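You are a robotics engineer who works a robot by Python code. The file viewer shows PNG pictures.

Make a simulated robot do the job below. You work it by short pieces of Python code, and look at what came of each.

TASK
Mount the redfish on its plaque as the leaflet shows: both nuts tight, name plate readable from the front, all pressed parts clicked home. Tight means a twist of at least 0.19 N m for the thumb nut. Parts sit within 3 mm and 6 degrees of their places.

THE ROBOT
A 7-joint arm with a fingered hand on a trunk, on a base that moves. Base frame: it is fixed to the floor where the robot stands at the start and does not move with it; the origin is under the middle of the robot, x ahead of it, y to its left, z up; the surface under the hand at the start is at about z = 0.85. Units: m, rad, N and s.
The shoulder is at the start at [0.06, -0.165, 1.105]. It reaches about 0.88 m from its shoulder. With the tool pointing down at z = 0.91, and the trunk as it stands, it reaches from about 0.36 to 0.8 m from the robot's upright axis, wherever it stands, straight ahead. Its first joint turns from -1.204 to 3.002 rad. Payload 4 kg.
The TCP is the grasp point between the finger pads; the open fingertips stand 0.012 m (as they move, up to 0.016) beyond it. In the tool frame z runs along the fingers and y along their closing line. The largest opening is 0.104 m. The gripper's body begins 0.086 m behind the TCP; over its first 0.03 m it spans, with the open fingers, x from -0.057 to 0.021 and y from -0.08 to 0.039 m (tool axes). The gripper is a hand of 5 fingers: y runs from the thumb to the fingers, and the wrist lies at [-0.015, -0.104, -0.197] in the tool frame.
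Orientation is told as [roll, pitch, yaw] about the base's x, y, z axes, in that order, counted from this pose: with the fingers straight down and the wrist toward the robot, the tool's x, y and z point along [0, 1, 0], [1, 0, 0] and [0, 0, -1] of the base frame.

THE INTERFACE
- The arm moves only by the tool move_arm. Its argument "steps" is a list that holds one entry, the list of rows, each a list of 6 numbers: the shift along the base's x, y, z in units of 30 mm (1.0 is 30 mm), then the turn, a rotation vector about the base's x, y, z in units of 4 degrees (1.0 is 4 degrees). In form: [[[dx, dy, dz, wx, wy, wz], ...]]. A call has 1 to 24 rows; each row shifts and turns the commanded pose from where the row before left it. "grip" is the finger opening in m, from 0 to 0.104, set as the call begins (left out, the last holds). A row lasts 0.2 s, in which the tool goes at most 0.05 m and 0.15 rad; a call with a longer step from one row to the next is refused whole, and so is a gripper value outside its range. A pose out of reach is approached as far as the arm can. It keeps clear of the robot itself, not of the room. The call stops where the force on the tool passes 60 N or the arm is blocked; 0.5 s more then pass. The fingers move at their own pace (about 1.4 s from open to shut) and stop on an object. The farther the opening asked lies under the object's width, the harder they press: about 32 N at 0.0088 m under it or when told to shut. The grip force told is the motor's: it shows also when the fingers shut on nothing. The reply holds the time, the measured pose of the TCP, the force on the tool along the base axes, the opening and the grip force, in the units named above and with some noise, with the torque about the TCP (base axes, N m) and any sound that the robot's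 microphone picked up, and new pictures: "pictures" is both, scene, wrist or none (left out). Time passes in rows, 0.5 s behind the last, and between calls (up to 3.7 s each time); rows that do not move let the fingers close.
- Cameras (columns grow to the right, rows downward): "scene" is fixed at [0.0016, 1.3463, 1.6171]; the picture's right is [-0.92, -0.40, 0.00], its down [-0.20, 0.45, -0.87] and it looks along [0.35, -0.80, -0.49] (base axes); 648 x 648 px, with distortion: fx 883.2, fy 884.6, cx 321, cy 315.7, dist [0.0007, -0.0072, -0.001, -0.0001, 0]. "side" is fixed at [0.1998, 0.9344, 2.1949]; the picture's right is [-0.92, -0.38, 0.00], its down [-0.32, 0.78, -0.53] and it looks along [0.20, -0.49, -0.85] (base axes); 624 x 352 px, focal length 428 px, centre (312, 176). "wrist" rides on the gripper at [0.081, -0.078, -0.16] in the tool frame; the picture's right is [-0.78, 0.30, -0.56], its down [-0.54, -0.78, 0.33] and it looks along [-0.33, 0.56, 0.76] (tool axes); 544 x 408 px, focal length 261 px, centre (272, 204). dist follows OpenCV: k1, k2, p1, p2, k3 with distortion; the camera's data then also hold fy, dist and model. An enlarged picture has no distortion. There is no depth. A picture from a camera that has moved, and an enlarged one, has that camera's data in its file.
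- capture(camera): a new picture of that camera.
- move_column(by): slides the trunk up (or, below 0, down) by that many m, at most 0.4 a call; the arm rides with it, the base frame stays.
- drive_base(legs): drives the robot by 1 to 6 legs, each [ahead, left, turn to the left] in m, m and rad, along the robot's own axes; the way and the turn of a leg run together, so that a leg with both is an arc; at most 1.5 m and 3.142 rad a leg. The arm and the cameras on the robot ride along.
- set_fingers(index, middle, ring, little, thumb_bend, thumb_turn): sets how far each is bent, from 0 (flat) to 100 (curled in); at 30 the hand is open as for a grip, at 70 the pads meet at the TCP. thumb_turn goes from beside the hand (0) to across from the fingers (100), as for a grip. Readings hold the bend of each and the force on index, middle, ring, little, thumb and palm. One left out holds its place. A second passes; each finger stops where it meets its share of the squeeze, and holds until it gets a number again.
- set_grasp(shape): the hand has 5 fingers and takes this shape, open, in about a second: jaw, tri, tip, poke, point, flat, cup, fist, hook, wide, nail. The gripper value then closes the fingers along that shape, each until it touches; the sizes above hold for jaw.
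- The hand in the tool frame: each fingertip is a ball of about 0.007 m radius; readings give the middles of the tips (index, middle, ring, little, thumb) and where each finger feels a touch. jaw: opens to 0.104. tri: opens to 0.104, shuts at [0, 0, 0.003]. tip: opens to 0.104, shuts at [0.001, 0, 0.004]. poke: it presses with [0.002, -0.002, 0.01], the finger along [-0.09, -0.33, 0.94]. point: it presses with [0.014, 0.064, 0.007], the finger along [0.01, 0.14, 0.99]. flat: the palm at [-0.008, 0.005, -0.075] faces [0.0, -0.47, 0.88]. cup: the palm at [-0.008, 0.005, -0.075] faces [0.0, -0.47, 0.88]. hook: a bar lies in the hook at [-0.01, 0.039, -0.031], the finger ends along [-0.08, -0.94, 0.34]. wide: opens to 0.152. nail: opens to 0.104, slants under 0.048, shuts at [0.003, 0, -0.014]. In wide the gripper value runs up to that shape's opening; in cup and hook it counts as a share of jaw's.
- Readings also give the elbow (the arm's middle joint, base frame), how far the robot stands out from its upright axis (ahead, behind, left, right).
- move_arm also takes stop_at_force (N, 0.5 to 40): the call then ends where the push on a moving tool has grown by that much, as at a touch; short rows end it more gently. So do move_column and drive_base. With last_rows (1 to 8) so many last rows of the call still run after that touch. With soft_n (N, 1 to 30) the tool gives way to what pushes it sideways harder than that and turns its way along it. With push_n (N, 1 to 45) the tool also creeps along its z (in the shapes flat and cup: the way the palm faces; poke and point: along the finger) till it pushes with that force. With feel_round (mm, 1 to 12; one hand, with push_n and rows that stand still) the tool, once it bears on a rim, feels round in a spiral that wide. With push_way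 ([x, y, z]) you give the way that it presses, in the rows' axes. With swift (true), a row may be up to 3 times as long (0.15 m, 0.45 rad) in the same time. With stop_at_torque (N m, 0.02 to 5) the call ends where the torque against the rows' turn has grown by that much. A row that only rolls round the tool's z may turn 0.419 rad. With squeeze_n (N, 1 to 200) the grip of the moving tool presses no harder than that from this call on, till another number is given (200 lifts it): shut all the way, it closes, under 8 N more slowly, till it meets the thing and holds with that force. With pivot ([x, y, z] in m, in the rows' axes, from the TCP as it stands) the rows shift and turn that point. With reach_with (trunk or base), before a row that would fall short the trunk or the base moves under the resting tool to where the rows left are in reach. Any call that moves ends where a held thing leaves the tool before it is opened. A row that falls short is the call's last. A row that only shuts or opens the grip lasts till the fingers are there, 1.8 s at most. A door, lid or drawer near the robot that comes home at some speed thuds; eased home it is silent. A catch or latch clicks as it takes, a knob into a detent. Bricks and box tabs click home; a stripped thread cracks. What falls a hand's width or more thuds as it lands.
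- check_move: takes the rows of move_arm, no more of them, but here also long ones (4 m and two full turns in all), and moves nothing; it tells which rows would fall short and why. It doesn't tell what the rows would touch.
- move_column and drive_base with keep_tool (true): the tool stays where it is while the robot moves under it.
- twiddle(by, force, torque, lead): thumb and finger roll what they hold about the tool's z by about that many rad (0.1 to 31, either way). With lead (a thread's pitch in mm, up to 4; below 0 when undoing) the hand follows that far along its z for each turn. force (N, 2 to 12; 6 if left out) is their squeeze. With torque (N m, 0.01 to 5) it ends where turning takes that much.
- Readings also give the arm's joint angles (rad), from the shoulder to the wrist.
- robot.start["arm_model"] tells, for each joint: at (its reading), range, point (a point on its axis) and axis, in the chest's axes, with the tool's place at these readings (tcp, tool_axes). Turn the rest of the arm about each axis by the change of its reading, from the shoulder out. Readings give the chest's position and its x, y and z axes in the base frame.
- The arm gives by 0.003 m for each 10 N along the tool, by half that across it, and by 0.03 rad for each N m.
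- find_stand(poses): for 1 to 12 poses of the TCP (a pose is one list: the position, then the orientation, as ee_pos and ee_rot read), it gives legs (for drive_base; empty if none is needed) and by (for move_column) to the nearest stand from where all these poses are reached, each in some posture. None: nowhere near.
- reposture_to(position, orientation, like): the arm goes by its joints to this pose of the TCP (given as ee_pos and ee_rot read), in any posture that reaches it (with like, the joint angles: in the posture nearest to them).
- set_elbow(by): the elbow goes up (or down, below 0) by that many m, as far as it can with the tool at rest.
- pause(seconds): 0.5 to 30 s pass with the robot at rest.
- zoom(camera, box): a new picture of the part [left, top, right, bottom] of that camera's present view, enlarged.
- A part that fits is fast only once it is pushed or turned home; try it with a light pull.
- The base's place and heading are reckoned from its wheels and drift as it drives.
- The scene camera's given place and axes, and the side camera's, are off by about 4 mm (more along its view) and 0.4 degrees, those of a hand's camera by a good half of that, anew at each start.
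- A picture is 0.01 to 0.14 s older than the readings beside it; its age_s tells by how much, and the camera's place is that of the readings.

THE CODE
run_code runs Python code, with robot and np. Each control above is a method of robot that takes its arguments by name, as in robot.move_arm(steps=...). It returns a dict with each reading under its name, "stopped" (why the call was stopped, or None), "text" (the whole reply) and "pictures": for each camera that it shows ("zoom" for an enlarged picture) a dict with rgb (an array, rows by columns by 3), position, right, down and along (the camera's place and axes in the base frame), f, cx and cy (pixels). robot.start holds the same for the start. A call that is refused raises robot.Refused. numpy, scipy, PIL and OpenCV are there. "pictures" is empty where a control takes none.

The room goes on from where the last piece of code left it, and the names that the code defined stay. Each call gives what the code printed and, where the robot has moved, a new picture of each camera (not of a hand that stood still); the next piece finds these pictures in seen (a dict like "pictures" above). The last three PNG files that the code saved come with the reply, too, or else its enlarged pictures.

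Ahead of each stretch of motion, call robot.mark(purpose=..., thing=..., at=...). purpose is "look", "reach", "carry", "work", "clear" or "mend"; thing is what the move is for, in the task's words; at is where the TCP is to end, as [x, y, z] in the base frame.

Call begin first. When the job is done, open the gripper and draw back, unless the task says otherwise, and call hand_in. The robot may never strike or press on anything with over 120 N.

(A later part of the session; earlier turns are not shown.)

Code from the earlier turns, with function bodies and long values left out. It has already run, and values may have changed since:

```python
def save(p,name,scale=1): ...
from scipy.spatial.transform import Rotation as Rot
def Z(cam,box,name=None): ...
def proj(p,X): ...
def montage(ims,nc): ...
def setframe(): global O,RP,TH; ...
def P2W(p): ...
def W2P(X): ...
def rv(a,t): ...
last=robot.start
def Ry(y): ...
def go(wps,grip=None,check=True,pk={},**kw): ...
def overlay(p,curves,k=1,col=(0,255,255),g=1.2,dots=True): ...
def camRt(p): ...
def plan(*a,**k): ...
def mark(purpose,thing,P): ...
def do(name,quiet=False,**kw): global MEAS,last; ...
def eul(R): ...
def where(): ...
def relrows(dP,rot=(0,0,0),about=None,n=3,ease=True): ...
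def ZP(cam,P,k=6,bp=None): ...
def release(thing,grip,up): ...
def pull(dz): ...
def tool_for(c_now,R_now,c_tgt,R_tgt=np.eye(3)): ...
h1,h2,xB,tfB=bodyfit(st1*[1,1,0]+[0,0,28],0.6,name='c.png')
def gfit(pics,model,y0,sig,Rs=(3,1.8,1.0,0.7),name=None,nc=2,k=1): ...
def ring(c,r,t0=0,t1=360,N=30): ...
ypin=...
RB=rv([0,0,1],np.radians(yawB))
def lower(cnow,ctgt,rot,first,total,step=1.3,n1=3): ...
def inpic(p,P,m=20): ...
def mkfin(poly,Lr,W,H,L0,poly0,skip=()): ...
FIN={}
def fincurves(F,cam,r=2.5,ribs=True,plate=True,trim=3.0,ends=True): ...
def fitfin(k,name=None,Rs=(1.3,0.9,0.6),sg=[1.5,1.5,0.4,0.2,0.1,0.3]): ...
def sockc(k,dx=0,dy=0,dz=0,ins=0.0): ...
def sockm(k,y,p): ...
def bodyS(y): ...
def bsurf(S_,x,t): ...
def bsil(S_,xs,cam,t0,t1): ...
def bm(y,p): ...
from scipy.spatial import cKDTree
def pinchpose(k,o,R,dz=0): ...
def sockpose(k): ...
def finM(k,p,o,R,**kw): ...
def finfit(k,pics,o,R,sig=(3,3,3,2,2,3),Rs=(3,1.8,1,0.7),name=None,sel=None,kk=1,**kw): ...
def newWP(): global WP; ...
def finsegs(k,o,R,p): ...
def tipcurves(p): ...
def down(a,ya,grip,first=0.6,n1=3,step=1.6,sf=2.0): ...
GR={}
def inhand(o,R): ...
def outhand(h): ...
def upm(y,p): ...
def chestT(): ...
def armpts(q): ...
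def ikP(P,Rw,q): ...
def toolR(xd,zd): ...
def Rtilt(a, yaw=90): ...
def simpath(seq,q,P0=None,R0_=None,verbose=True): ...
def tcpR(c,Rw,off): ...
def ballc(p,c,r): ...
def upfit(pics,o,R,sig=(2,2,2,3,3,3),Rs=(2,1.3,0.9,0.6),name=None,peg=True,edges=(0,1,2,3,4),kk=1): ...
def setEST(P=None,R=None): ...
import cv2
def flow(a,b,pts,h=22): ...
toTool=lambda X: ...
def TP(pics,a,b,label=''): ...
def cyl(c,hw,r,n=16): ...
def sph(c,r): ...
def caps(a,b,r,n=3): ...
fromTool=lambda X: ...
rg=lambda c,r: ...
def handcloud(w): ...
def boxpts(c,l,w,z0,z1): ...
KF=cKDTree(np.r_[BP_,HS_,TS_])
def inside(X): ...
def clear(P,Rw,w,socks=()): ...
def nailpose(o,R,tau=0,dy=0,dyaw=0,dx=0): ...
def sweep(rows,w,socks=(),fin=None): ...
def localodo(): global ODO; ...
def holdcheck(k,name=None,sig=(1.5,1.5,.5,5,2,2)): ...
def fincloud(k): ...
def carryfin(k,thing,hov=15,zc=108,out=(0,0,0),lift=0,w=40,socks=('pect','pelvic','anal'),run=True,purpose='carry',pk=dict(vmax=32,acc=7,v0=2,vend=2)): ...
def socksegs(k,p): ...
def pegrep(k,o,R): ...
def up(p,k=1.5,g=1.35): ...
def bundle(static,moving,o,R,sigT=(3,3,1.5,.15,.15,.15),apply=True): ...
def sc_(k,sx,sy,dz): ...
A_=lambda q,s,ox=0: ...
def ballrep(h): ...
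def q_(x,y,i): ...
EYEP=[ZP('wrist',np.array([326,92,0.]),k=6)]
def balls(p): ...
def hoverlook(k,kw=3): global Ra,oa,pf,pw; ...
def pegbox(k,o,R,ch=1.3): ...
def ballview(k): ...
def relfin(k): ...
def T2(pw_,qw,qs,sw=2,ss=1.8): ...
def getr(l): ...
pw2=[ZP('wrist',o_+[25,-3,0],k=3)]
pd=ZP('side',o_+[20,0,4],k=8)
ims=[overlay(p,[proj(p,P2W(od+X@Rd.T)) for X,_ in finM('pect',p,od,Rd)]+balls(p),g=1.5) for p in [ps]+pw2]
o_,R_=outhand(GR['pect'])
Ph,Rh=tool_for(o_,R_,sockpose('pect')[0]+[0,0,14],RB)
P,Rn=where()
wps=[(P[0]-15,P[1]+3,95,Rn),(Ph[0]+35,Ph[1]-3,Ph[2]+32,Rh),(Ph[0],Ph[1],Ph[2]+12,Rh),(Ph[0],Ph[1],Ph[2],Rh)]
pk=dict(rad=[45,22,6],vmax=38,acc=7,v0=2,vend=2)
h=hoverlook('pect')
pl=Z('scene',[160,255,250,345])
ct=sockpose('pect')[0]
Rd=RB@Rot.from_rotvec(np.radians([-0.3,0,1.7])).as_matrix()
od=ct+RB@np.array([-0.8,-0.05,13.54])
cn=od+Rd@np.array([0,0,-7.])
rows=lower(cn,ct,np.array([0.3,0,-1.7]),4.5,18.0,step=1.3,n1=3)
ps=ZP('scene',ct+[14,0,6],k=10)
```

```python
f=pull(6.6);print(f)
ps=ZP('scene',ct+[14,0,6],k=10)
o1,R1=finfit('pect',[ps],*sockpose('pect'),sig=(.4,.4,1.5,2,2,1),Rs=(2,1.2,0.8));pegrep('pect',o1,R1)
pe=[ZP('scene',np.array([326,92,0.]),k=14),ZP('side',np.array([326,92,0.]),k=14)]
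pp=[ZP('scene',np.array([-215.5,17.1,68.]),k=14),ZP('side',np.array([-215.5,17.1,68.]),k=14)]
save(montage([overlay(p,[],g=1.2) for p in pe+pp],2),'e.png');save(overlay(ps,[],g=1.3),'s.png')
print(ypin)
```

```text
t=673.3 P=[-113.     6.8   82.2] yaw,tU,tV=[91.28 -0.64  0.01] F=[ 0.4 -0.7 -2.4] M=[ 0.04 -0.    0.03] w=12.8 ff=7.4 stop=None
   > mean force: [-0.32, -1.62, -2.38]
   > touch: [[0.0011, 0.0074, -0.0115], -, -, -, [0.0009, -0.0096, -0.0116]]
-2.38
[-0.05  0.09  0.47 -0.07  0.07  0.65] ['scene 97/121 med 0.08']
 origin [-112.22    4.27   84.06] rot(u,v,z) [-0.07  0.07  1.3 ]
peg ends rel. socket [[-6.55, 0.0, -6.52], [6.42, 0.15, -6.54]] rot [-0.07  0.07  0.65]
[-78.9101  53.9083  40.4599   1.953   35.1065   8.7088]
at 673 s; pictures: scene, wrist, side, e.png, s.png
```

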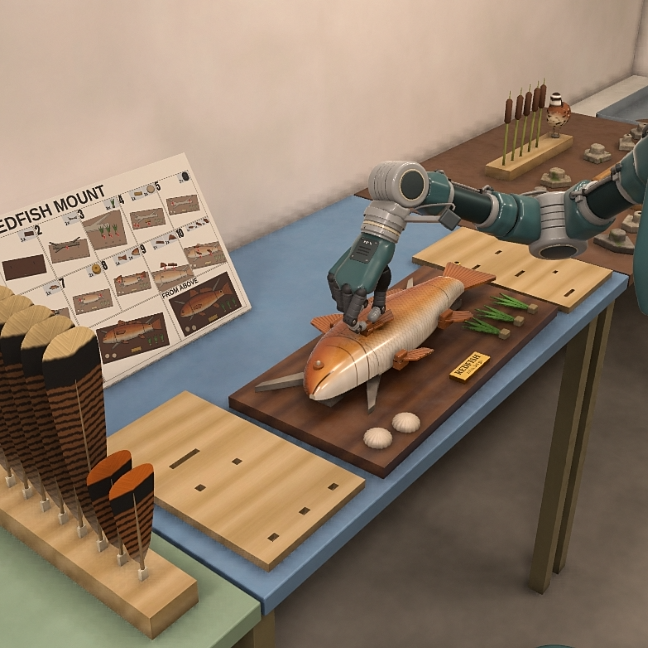

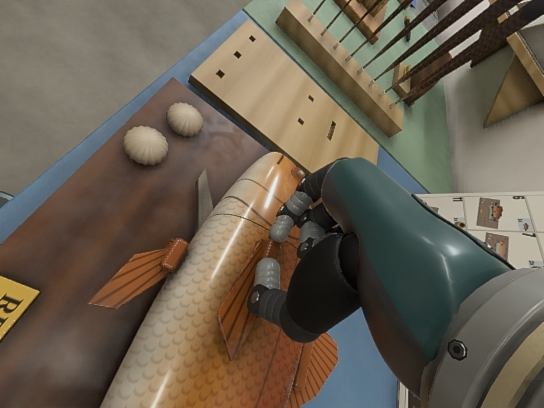

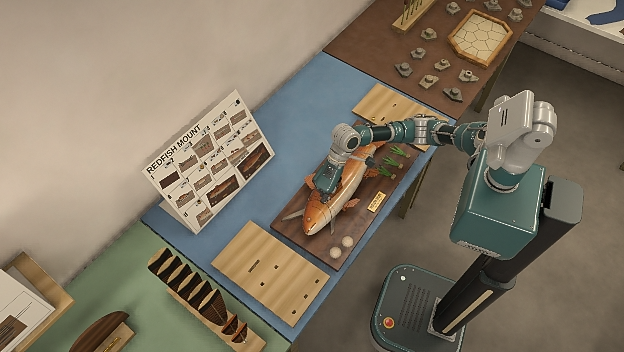

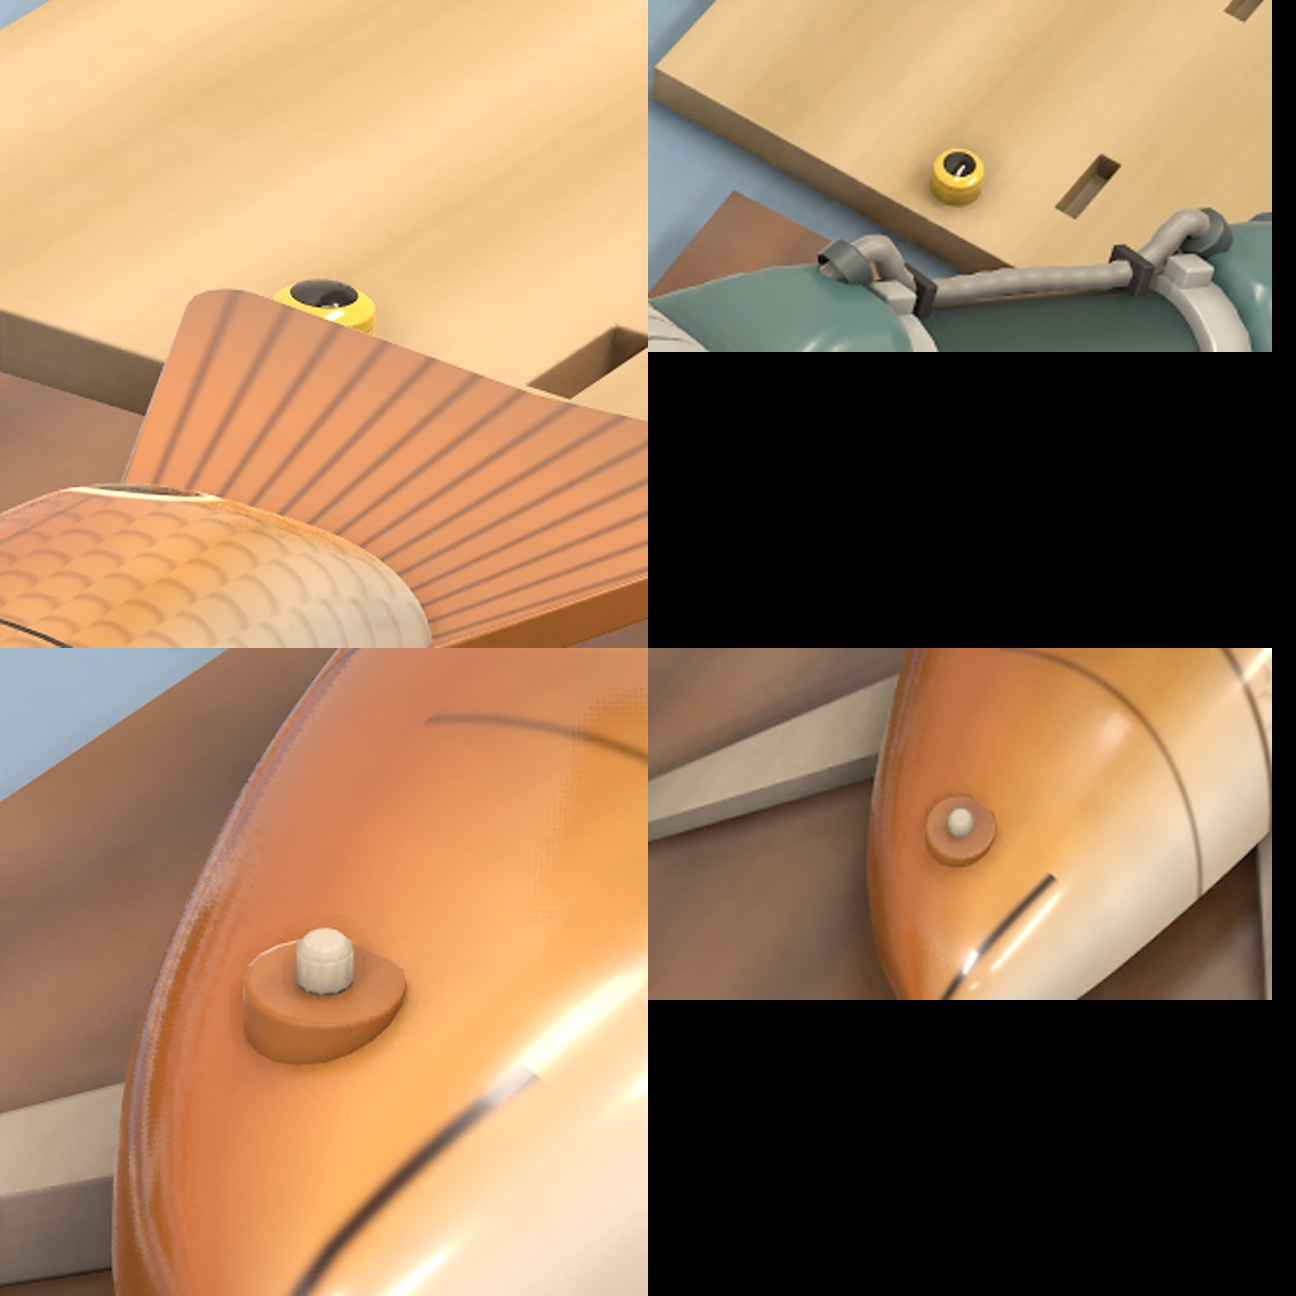

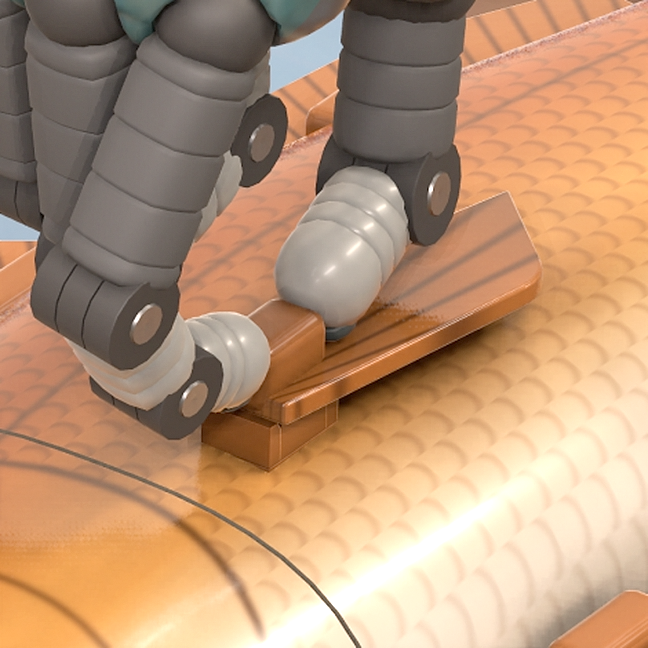

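```python
def azim(p,c):
    d=W2P(camRt(p)[1])-c;return np.degrees(np.arctan2(d[1],d[0]))
def sides(c,r,a,z0,z1,N=8):
    return [c+np.linspace([r*np.cos(np.radians(a+s)),r*np.sin(np.radians(a+s)),z0],[r*np.cos(np.radians(a+s)),r*np.sin(np.radians(a+s)),z1],N) for s in(-88,88)]
AZ={}
def eyem(y,p):
    c=np.array([y[0],y[1],y[2]]);a=AZ.setdefault(id(p),azim(p,c));out=[(ring(c+[0,0,y[5]],y[6],0,360,36),0)]
    if p['cam']!='scene':
        out+=[(ring(c+[0,0,0.4],y[3]-0.15,a-70,a+70,20),0)]+[(X,0) for X in sides(c,y[3],a,1.2,6.0)]
    return out
ye=gfit(pe+EYEP,eyem,[326,92,-6.07,7.5,0,10.5,4.7],[3,3,0.2,0.6,1,1,0.5],Rs=(3,1.8,1,0.6),name='e.png',k=1.3)
def pinm(y,p):
    c=np.array(y[:3]);a=AZ.setdefault(id(p),azim(p,c))
    return [(ring(c,y[3],a-75,a+75,14),0),(ring(c+[0,0,-0.2],y[5],a-110,a+60,30),0)]+[(X,0) for X in sides(c,y[3],a,0.8,3.8,6)]+[(ring(c+[0,0,y[4]-0.5],y[3]*0.62,a+130,a+230,8),0)]
yp=gfit(pp,pinm,[-215.5,17.1,66.9,3.0,6.0,8.7],[2,2,1.5,0.4,0.8,0.5],Rs=(1.5,1,0.6),name='p.png',k=1.3)
```

```text
[326.82  93.07  -6.35   7.4   -0.    10.2    4.59] ['scene 32/36 med 0.12', 'side 72/72 med 0.06', 'wrist 62/72 med 0.11']
[-215.34   17.12   67.03    2.8     5.87    8.54] ['scene 64/64 med 0.10', 'side 56/62 med 0.06']
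at 673 s; pictures: e.png, p.png
```

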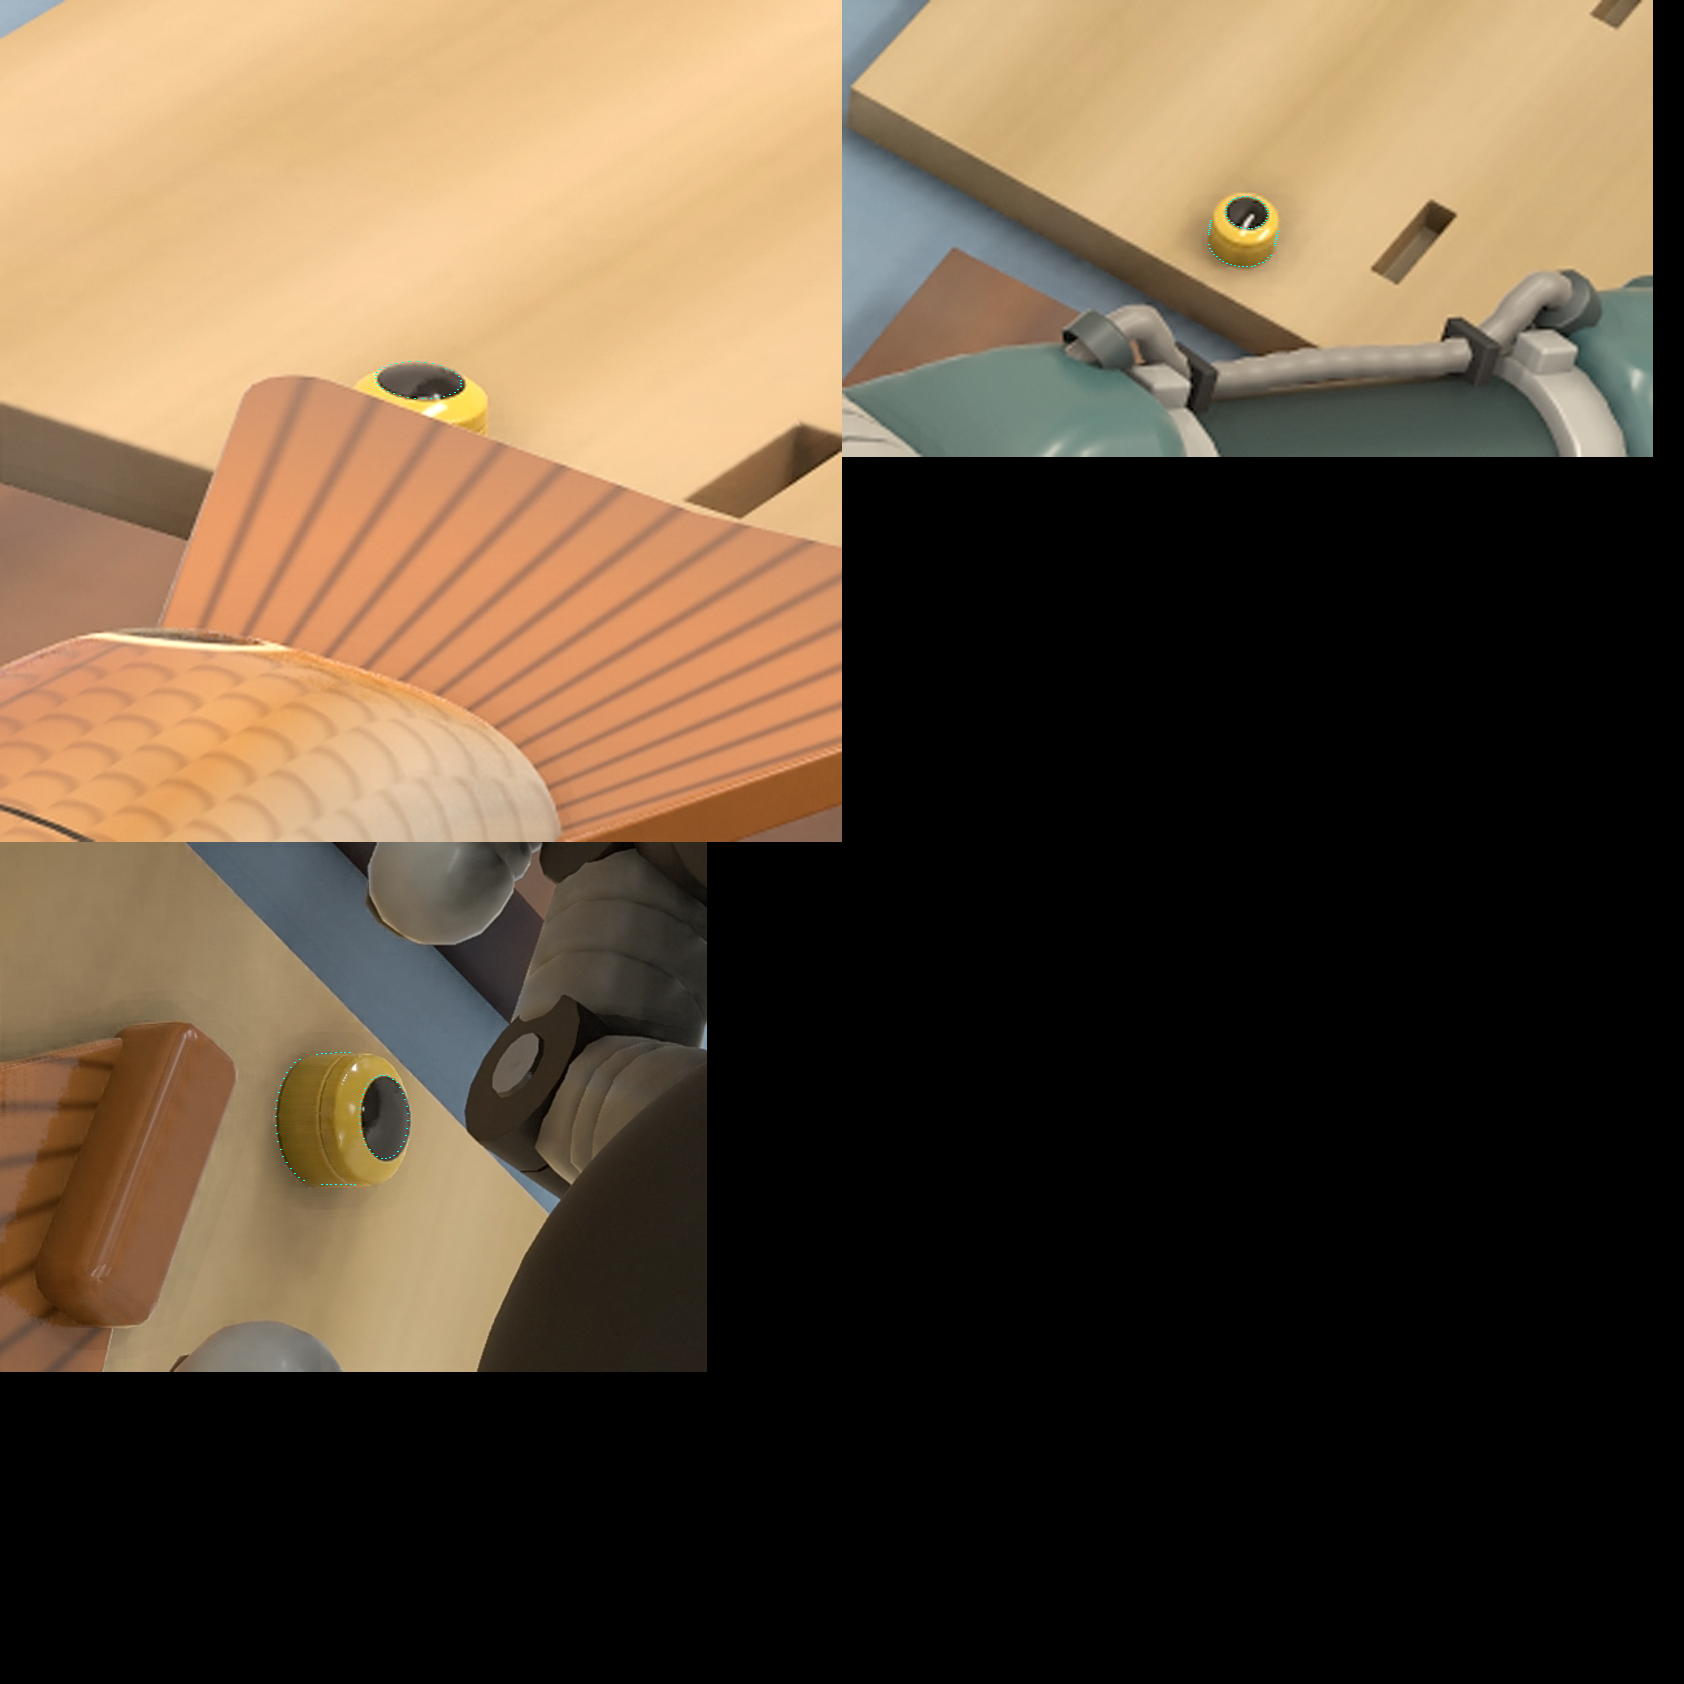

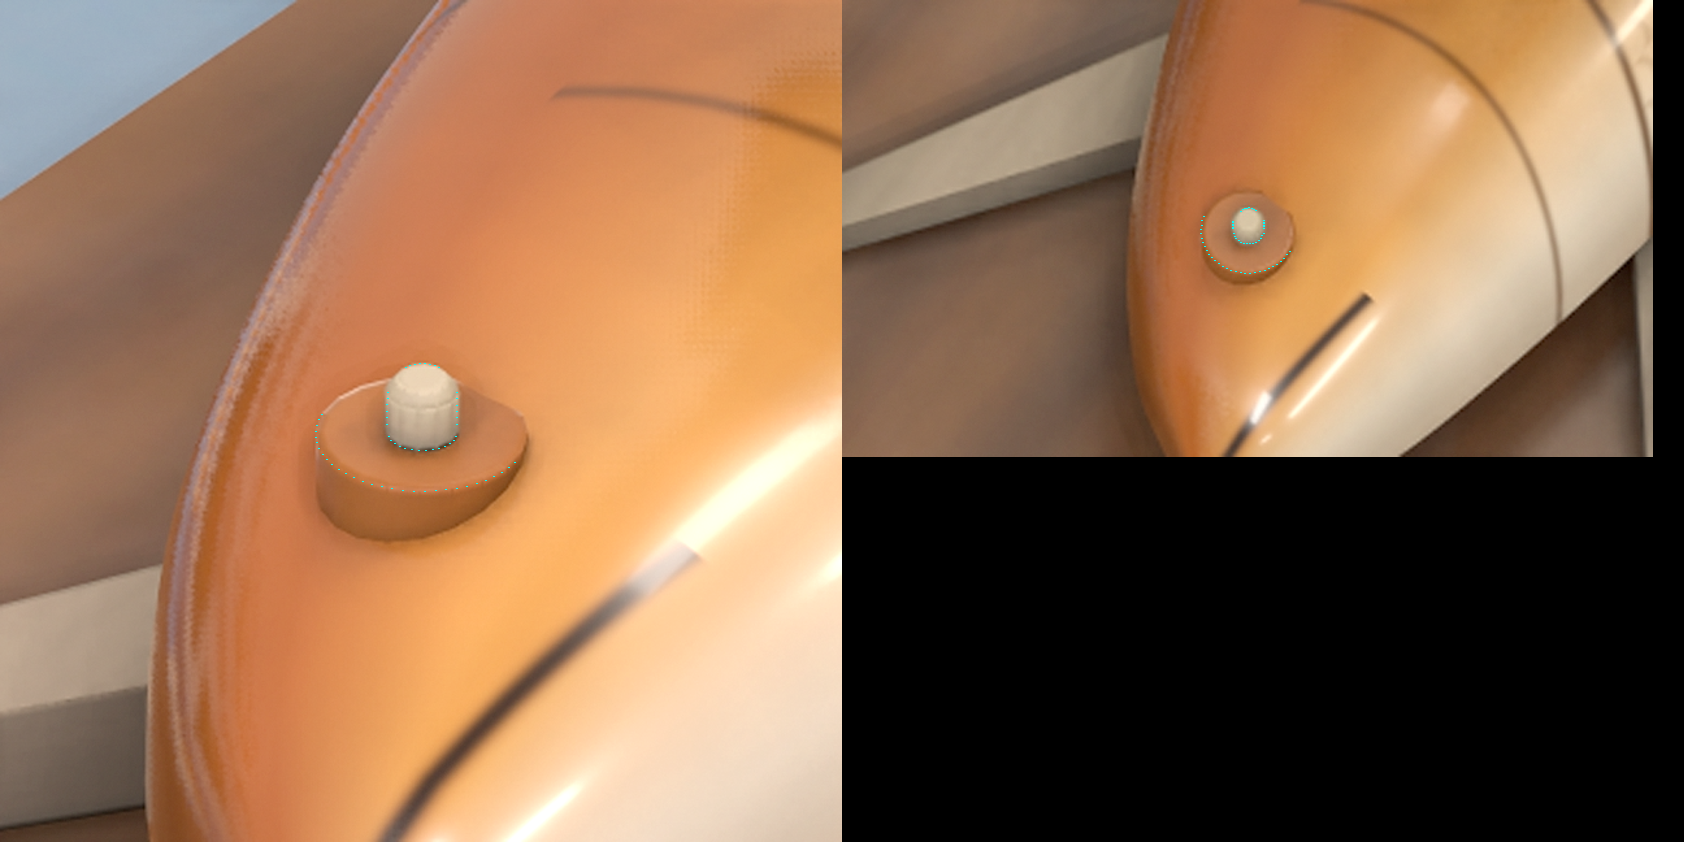

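```python
PIN=np.array(yp[:3]);EYE=np.array([ye[0],ye[1],-6.1])
print('cam azimuths',[round(azim(p,PIN)) for p in pp])
def surf(u,v):
    zs=np.arange(30,90,0.1);X=np.c_[np.full(len(zs),u),np.full(len(zs),v),zs];i=inside((X-tfB([0,0,0]))@RB);return zs[i].max() if i.any() else np.nan
for dv in(20,10,0,-10,-20): print(dv,[round(float(surf(PIN[0]+du,PIN[1]+dv)-PIN[2]),1) for du in(-20,-10,0,10,20,30,45)])
def eyepose(c,yaw,hn=0.5,tl=0):
    Rl=(RP.T@Ry(yaw))@rv([1,0,0],np.radians(tl));return c+[0,0,hn]-Rl@np.array([2.3,-0.7,-5.6]),RP@Rl
for yaw in(90,75,60,45,30,15,0,-15,-30):
    print(yaw,[(float(c[0]),c[1]) for c in[clear(*eyepose(PIN,yaw,hn),w_) for hn,w_ in((0.3,12),(0.3,23),(2,12))]])
```

```text
cam azimuths [-142, -143]
20 [nan, nan, nan, nan, nan, nan, nan]
10 [nan, nan, nan, nan, nan, nan, nan]
0 [nan, nan, nan, nan, nan, nan, nan]
-10 [nan, nan, nan, nan, nan, nan, nan]
-20 [nan, nan, nan, nan, nan, nan, nan]
90 [(0.1, 'thumb tip'), (0.0, 'thumb tip'), (0.2, 'thumb tip')]
75 [(0.1, 'thumb tip'), (0.2, 'thumb tip'), (0.2, 'thumb tip')]
60 [(0.1, 'thumb tip'), (0.1, 'thumb tip'), (0.2, 'thumb tip')]
45 [(0.2, 'thumb tip'), (0.1, 'thumb tip'), (0.1, 'thumb tip')]
30 [(0.1, 'thumb tip'), (0.2, 'thumb tip'), (0.1, 'thumb tip')]
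15 [(0.1, 'thumb tip'), (0.2, 'thumb tip'), (0.2, 'thumb tip')]
0 [(0.2, 'thumb tip'), (0.3, 'thumb tip'), (0.3, 'thumb tip')]
-15 [(0.2, 'thumb tip'), (0.2, 'thumb tip'), (0.4, 'thumb tip')]
-30 [(0.1, 'index tip'), (0.1, 'thumb tip'), (0.2, 'thumb tip')]
at 673 s; pictures: none, as the robot has not moved
```

```python
Xw=KF.data@RB.T+tfB([0,0,0]);m=(np.abs(Xw[:,0]-PIN[0])<75)&(np.abs(Xw[:,1]-PIN[1])<70)&(Xw[:,2]>35);Xh=Xw[m];print(len(Xh))
K2=cKDTree(Xh[:,:2])
def surf(uv):
    d,i=K2.query(uv,k=3);z=Xh[i,2].mean(-1);return np.where(d[...,0]<2.5,z,20.)
for dv in(30,20,10,0,-10,-20,-30,-45): print(dv,[round(float(surf(PIN[:2]+[du,dv])-PIN[2]),1) for du in(-20,-10,0,10,20,30,45)])
def hclear(P,Rw,w):
    out={}
    for k,X in handcloud(w).items():
        Y=P+X@(RP.T@Rw).T;out[k]=round(float((Y[:,2]-surf(Y[:,:2])).min()),1)
    ks=sorted(out,key=out.get)[:2];return [(out[k],k) for k in ks]
for yaw in(90,75,60,45,30,15,0,-15,-30):
    print(yaw,hclear(*eyepose(PIN,yaw,0.3),12),hclear(*eyepose(PIN,yaw,0.3),22))
```

```text
40534
30 [-47.0, -47.0, -47.0, -31.2, -9.0, -2.3, 2.7]
20 [-47.0, -47.0, -13.4, -3.4, 0.8, 3.6, 6.6]
10 [-47.0, -8.0, -0.6, 2.3, 4.2, 5.9, 8.0]
0 [-3.8, 1.2, 2.7, 3.9, 5.1, 6.5, 8.4]
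-10 [2.5, 2.6, 3.1, 4.0, 5.1, 6.4, 8.2]
-20 [2.5, 2.1, 2.4, 3.1, 4.2, 5.5, 7.2]
-30 [-4.0, -2.8, -1.7, -0.6, 0.8, 2.3, 4.4]
-45 [-47.0, -47.0, -47.0, -31.2, -31.1, -16.4, -9.7]
90 [(-2.9, 'thumb tip'), (-2.3, 'thumb IP')] [(-3.5, 'thumb tip'), (-2.8, 'thumb IP')]
75 [(-3.0, 'thumb tip'), (-2.5, 'thumb IP')] [(-3.6, 'thumb tip'), (-3.0, 'thumb IP')]
60 [(-2.9, 'thumb tip'), (-2.3, 'thumb IP')] [(-3.4, 'thumb tip'), (-2.7, 'thumb IP')]
45 [(-2.7, 'thumb tip'), (-1.1, 'thumb IP')] [(-3.1, 'thumb tip'), (-1.0, 'thumb IP')]
30 [(-2.5, 'thumb tip'), (1.6, 'thumb IP')] [(-2.6, 'thumb tip'), (2.5, 'thumb IP')]
15 [(-2.2, 'thumb tip'), (3.3, 'index tip')] [(-2.1, 'thumb tip'), (7.5, 'thumb IP')]
0 [(-1.9, 'thumb tip'), (2.1, 'index tip')] [(-1.6, 'thumb tip'), (5.5, 'index tip')]
-15 [(-1.7, 'thumb tip'), (1.0, 'index tip')] [(-1.4, 'thumb tip'), (2.9, 'index tip')]
-30 [(-1.5, 'thumb tip'), (-0.1, 'index tip')] [(-1.3, 'thumb tip'), (0.7, 'index tip')]
at 673 s; pictures: none, as the robot has not moved
```

```python
Pg,Rg=eyepose(EYE,0,1.5);Pq,Rq=eyepose(PIN,0,1.5);print(Pg,Pq)
P,Rn=where()
wps=[(P[0],P[1],P[2]+20,Rn),(P[0]+40,P[1]+10,122,Rot.from_rotvec(RP@np.array([0,0,np.radians(-8)])).as_matrix()@Rn),(Pg[0]-45,Pg[1]-3,92,Rg),(Pg[0],Pg[1],Pg[2]+50,Rg),(Pg[0],Pg[1],Pg[2]+22,Rg)]
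pk=dict(rad=[10,25,35,12],vmax=42,acc=10,v0=2,vend=2)
rows=plan(wps,**pk);sweep(rows,25,('pect',));print(len(rows),robot.check_move(steps=[rows])['text'])
r1=relrows(Pg-P,rot=(0,0,-91),n=2,ease=False)+relrows([0,0,110],n=1)+relrows([Pq[0]-Pg[0],Pq[1]-Pg[1],0],n=3,ease=False)+relrows([0,0,Pq[2]-Pg[2]-110],n=1)
print(robot.check_move(steps=[r1])['text'])
print(last["joints allow a turn about the tool's z of"])
```

```text
[329.1167  93.7729 -10.2   ] [-213.0386   17.8234   62.9324]
clearance 14 28 37 51 50 48 48 49 50 49 50 57 69 85 93 108 126 139 144 142 142
21 every row is in reach
fingertips at the last pose, as now bent (base frame): [[0.41, -0.185, 0.897], [0.393, -0.194, 0.943], [0.386, -0.208, 0.949], [0.382, -0.22, 0.954], [0.382, -0.18, 0.898]]
every row is in reach
fingertips at the last pose, as now bent (base frame): [[0.461, 0.36, 0.948], [0.444, 0.351, 0.993], [0.437, 0.336, 0.999], [0.433, 0.325, 1.004], [0.433, 0.366, 0.949]]
[1.745, -2.793]
at 673 s; pictures: scene, wrist, side
```

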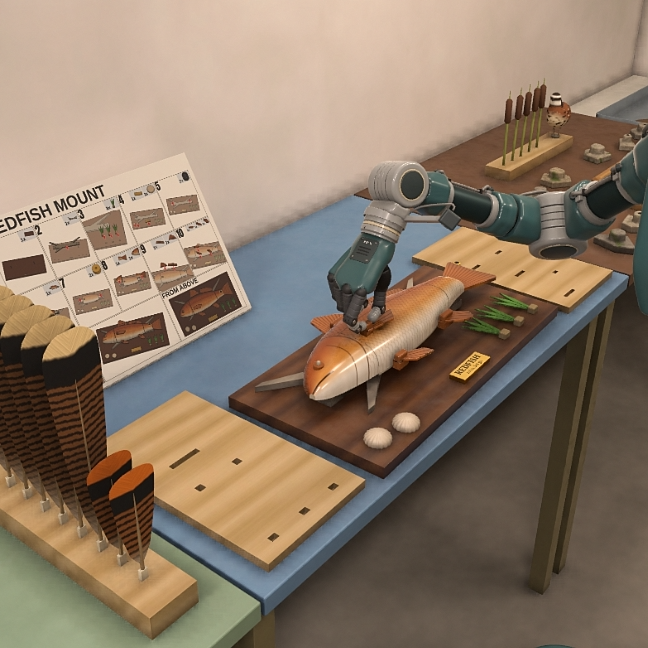

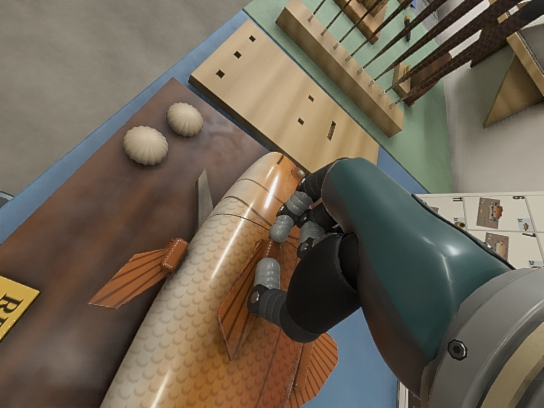

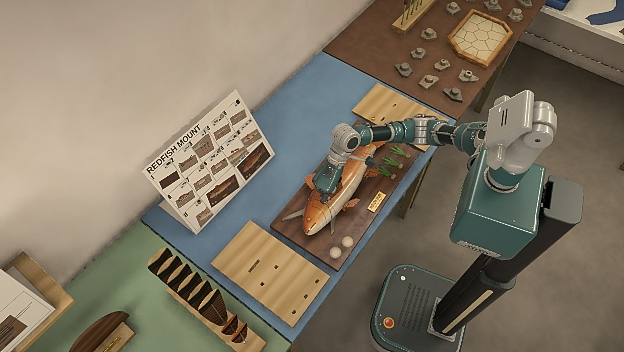

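```python
r=release('pectoral fin',0.025,40)
mark('reach','eye',Pg)
wps[0]=(P[0],P[1],P[2]+23,Rn)
r=go(wps,pk=pk)
newWP();AZ={}
pw=[ZP('wrist',EYE+[0,0,5],k=6)];pf=[ZP('scene',EYE+[0,0,18],k=11),ZP('side',EYE+[0,0,15],k=12)]
ye0=np.r_[ye[:2],-6.3,ye[3:]]
ims=[overlay(p,balls(p)+[proj(p,P2W(X)) for X,_ in eyem(ye0,p)],g=1.3) for p in pf+pw]
save(cv2.resize(montage(ims[:2],2),None,fx=1.4,fy=1.4),'a.png');save(cv2.resize(ims[2],None,fx=1.6,fy=1.6),'w.png')
pq=[ZP('scene',sockpose('pect')[0]+[20,0,4],k=6),ZP('side',sockpose('pect')[0]+[20,0,4],k=6)]
o1,R1=finfit('pect',pq,*sockpose('pect'),sig=(1.5,1.5,1.5,2,2,2),Rs=(2,1.2,0.8),name='d1.png');pegrep('pect',o1,R1)
```

```text
t=674.8 P=[-112.6    6.9   82.6] yaw,tU,tV=[91.27 -0.61 -0.01] F=[ 0.8 -0.1 -0.7] M=[ 0.02  0.04 -0.03] w=25.4 ff=0.0 stop=None
   > mean force: [-0.14, -0.42, -0.91]
21 rows
t=679.5 P=[329.2  94.2  12.2] yaw,tU,tV=[-0.01  0.03 -0.22] F=[0.2 0.4 0.9] M=[-0.03 -0.02 -0.02] w=25.4 ff=0.1 stop=None
[-0.19  0.44  0.21  0.02 -0.31  0.02] ['scene 127/141 med 0.10', 'side 71/120 med 0.26']
 origin [-112.3     4.63   83.8 ] rot(u,v,z) [ 0.01 -0.31  0.67]
peg ends rel. socket [[-6.58, 0.44, -6.82], [6.38, 0.44, -6.75]] rot [ 0.01 -0.31  0.02]
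at 680 s; pictures: scene, wrist, side, a.png, w.png, d1.png
```

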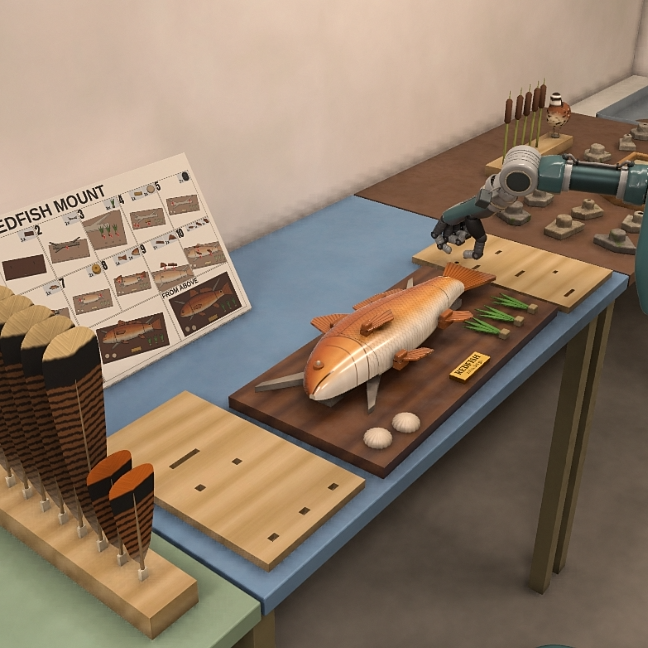

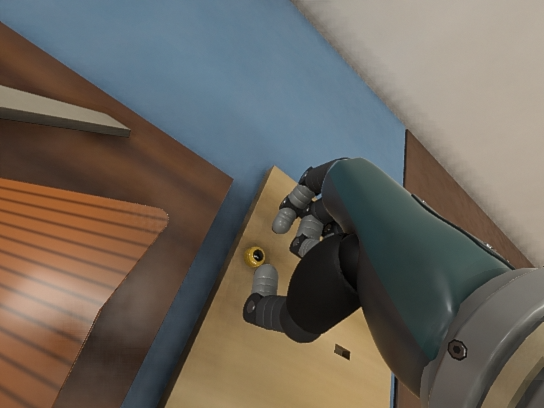

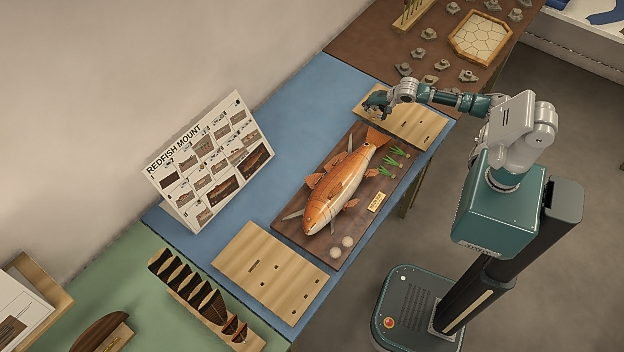

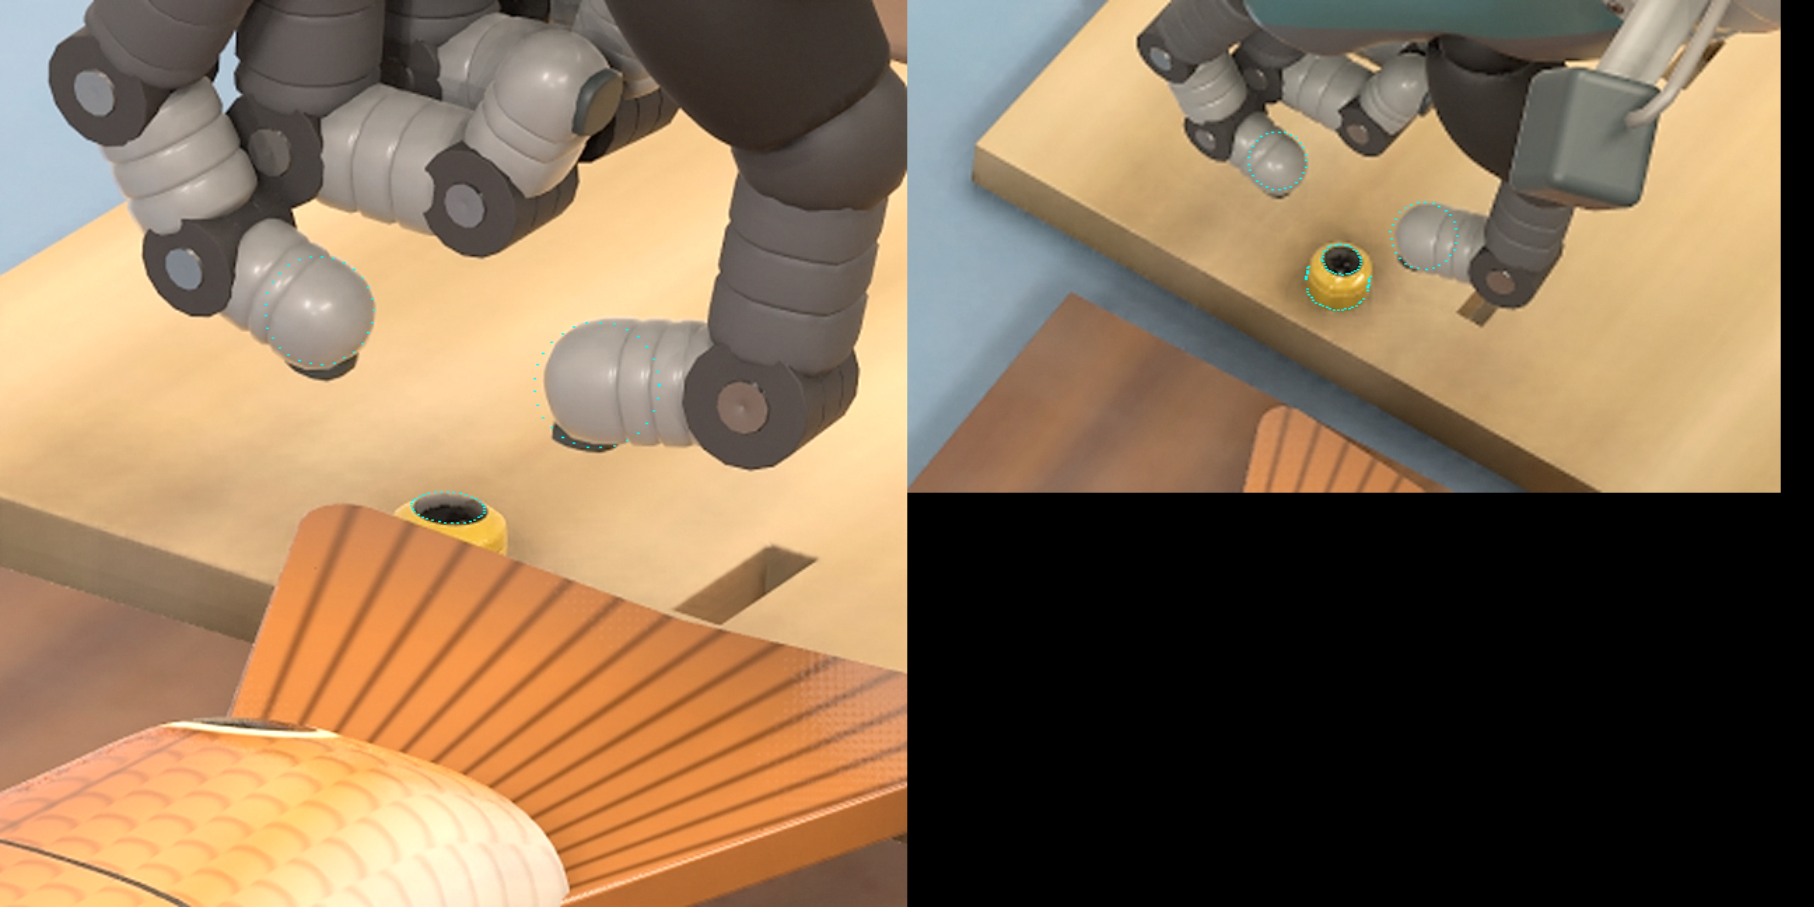

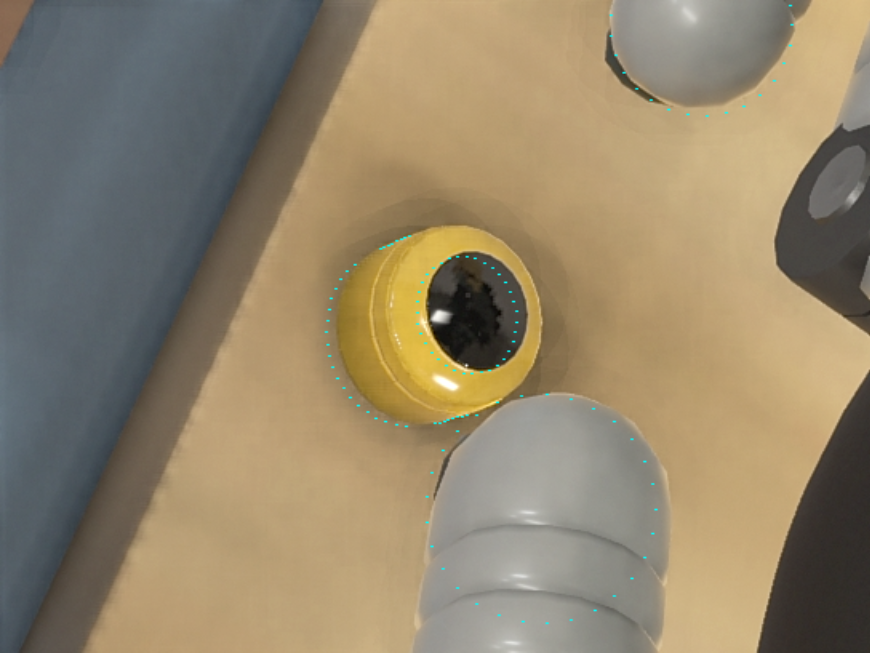

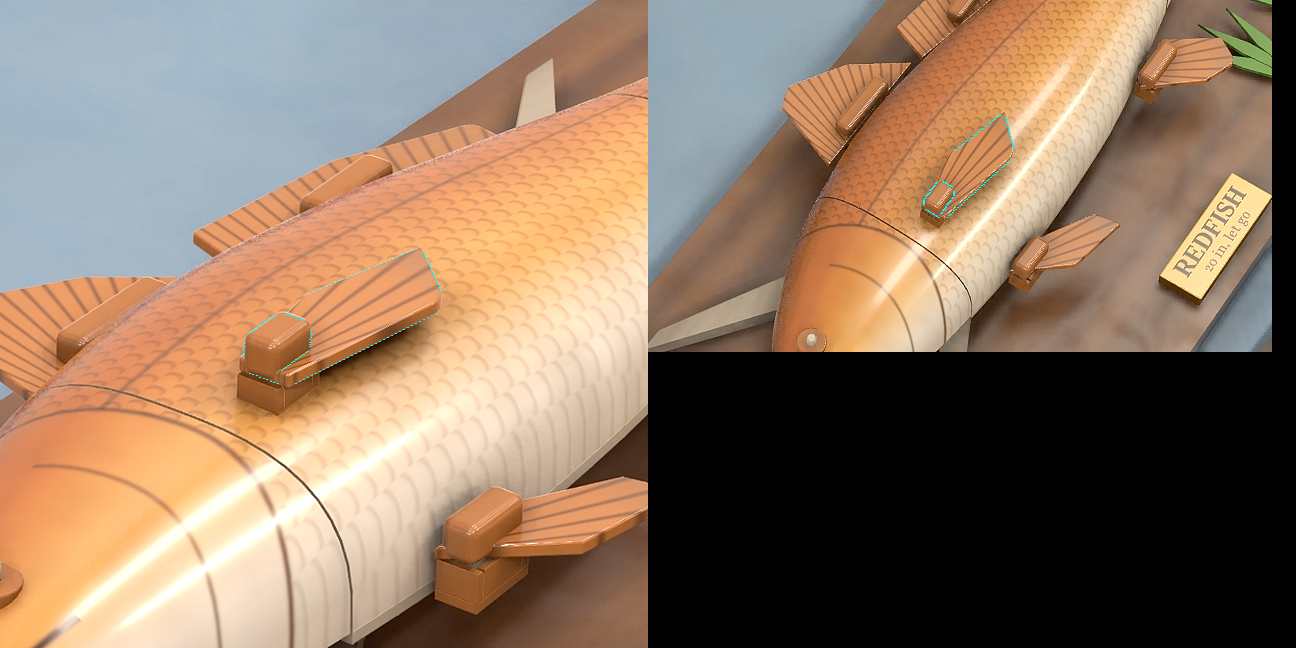

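```python
Pg,Rg=eyepose(EYE+[0.5,-0.3,0],0,0.9)
r=down(Pg,Rg,0.025,first=0.6,n1=4,step=1.5,sf=2.0)
newWP();AZ={}
pw=[ZP('wrist',EYE+[0,0,5],k=6)];pf=[ZP('scene',EYE+[0,0,10],k=14),ZP('side',EYE+[0,0,8],k=12)]
ims=[overlay(p,balls(p)+[proj(p,P2W(X)) for X,_ in eyem(ye0,p)],g=1.3) for p in pf+pw]
save(cv2.resize(montage(ims[:2],2),None,fx=1.4,fy=1.4),'a.png');save(cv2.resize(ims[2],None,fx=1.6,fy=1.6),'w.png')
print(np.round(np.array(last['fingertips'])[[0,4]]*1000,1))
```

```text
t=682.2 P=[330.   93.5 -10.8] yaw,tU,tV=[ 0.03 -0.17  0.13] F=[-0.3  1.1 -0.3] M=[ 0.03 -0.    0.  ] w=25.4 ff=0.0 stop=None
[[  2.3  19.6 -13.4]
 [  3.  -20.9 -14.9]]
at 682 s; pictures: scene, wrist, side, a.png, w.png
```

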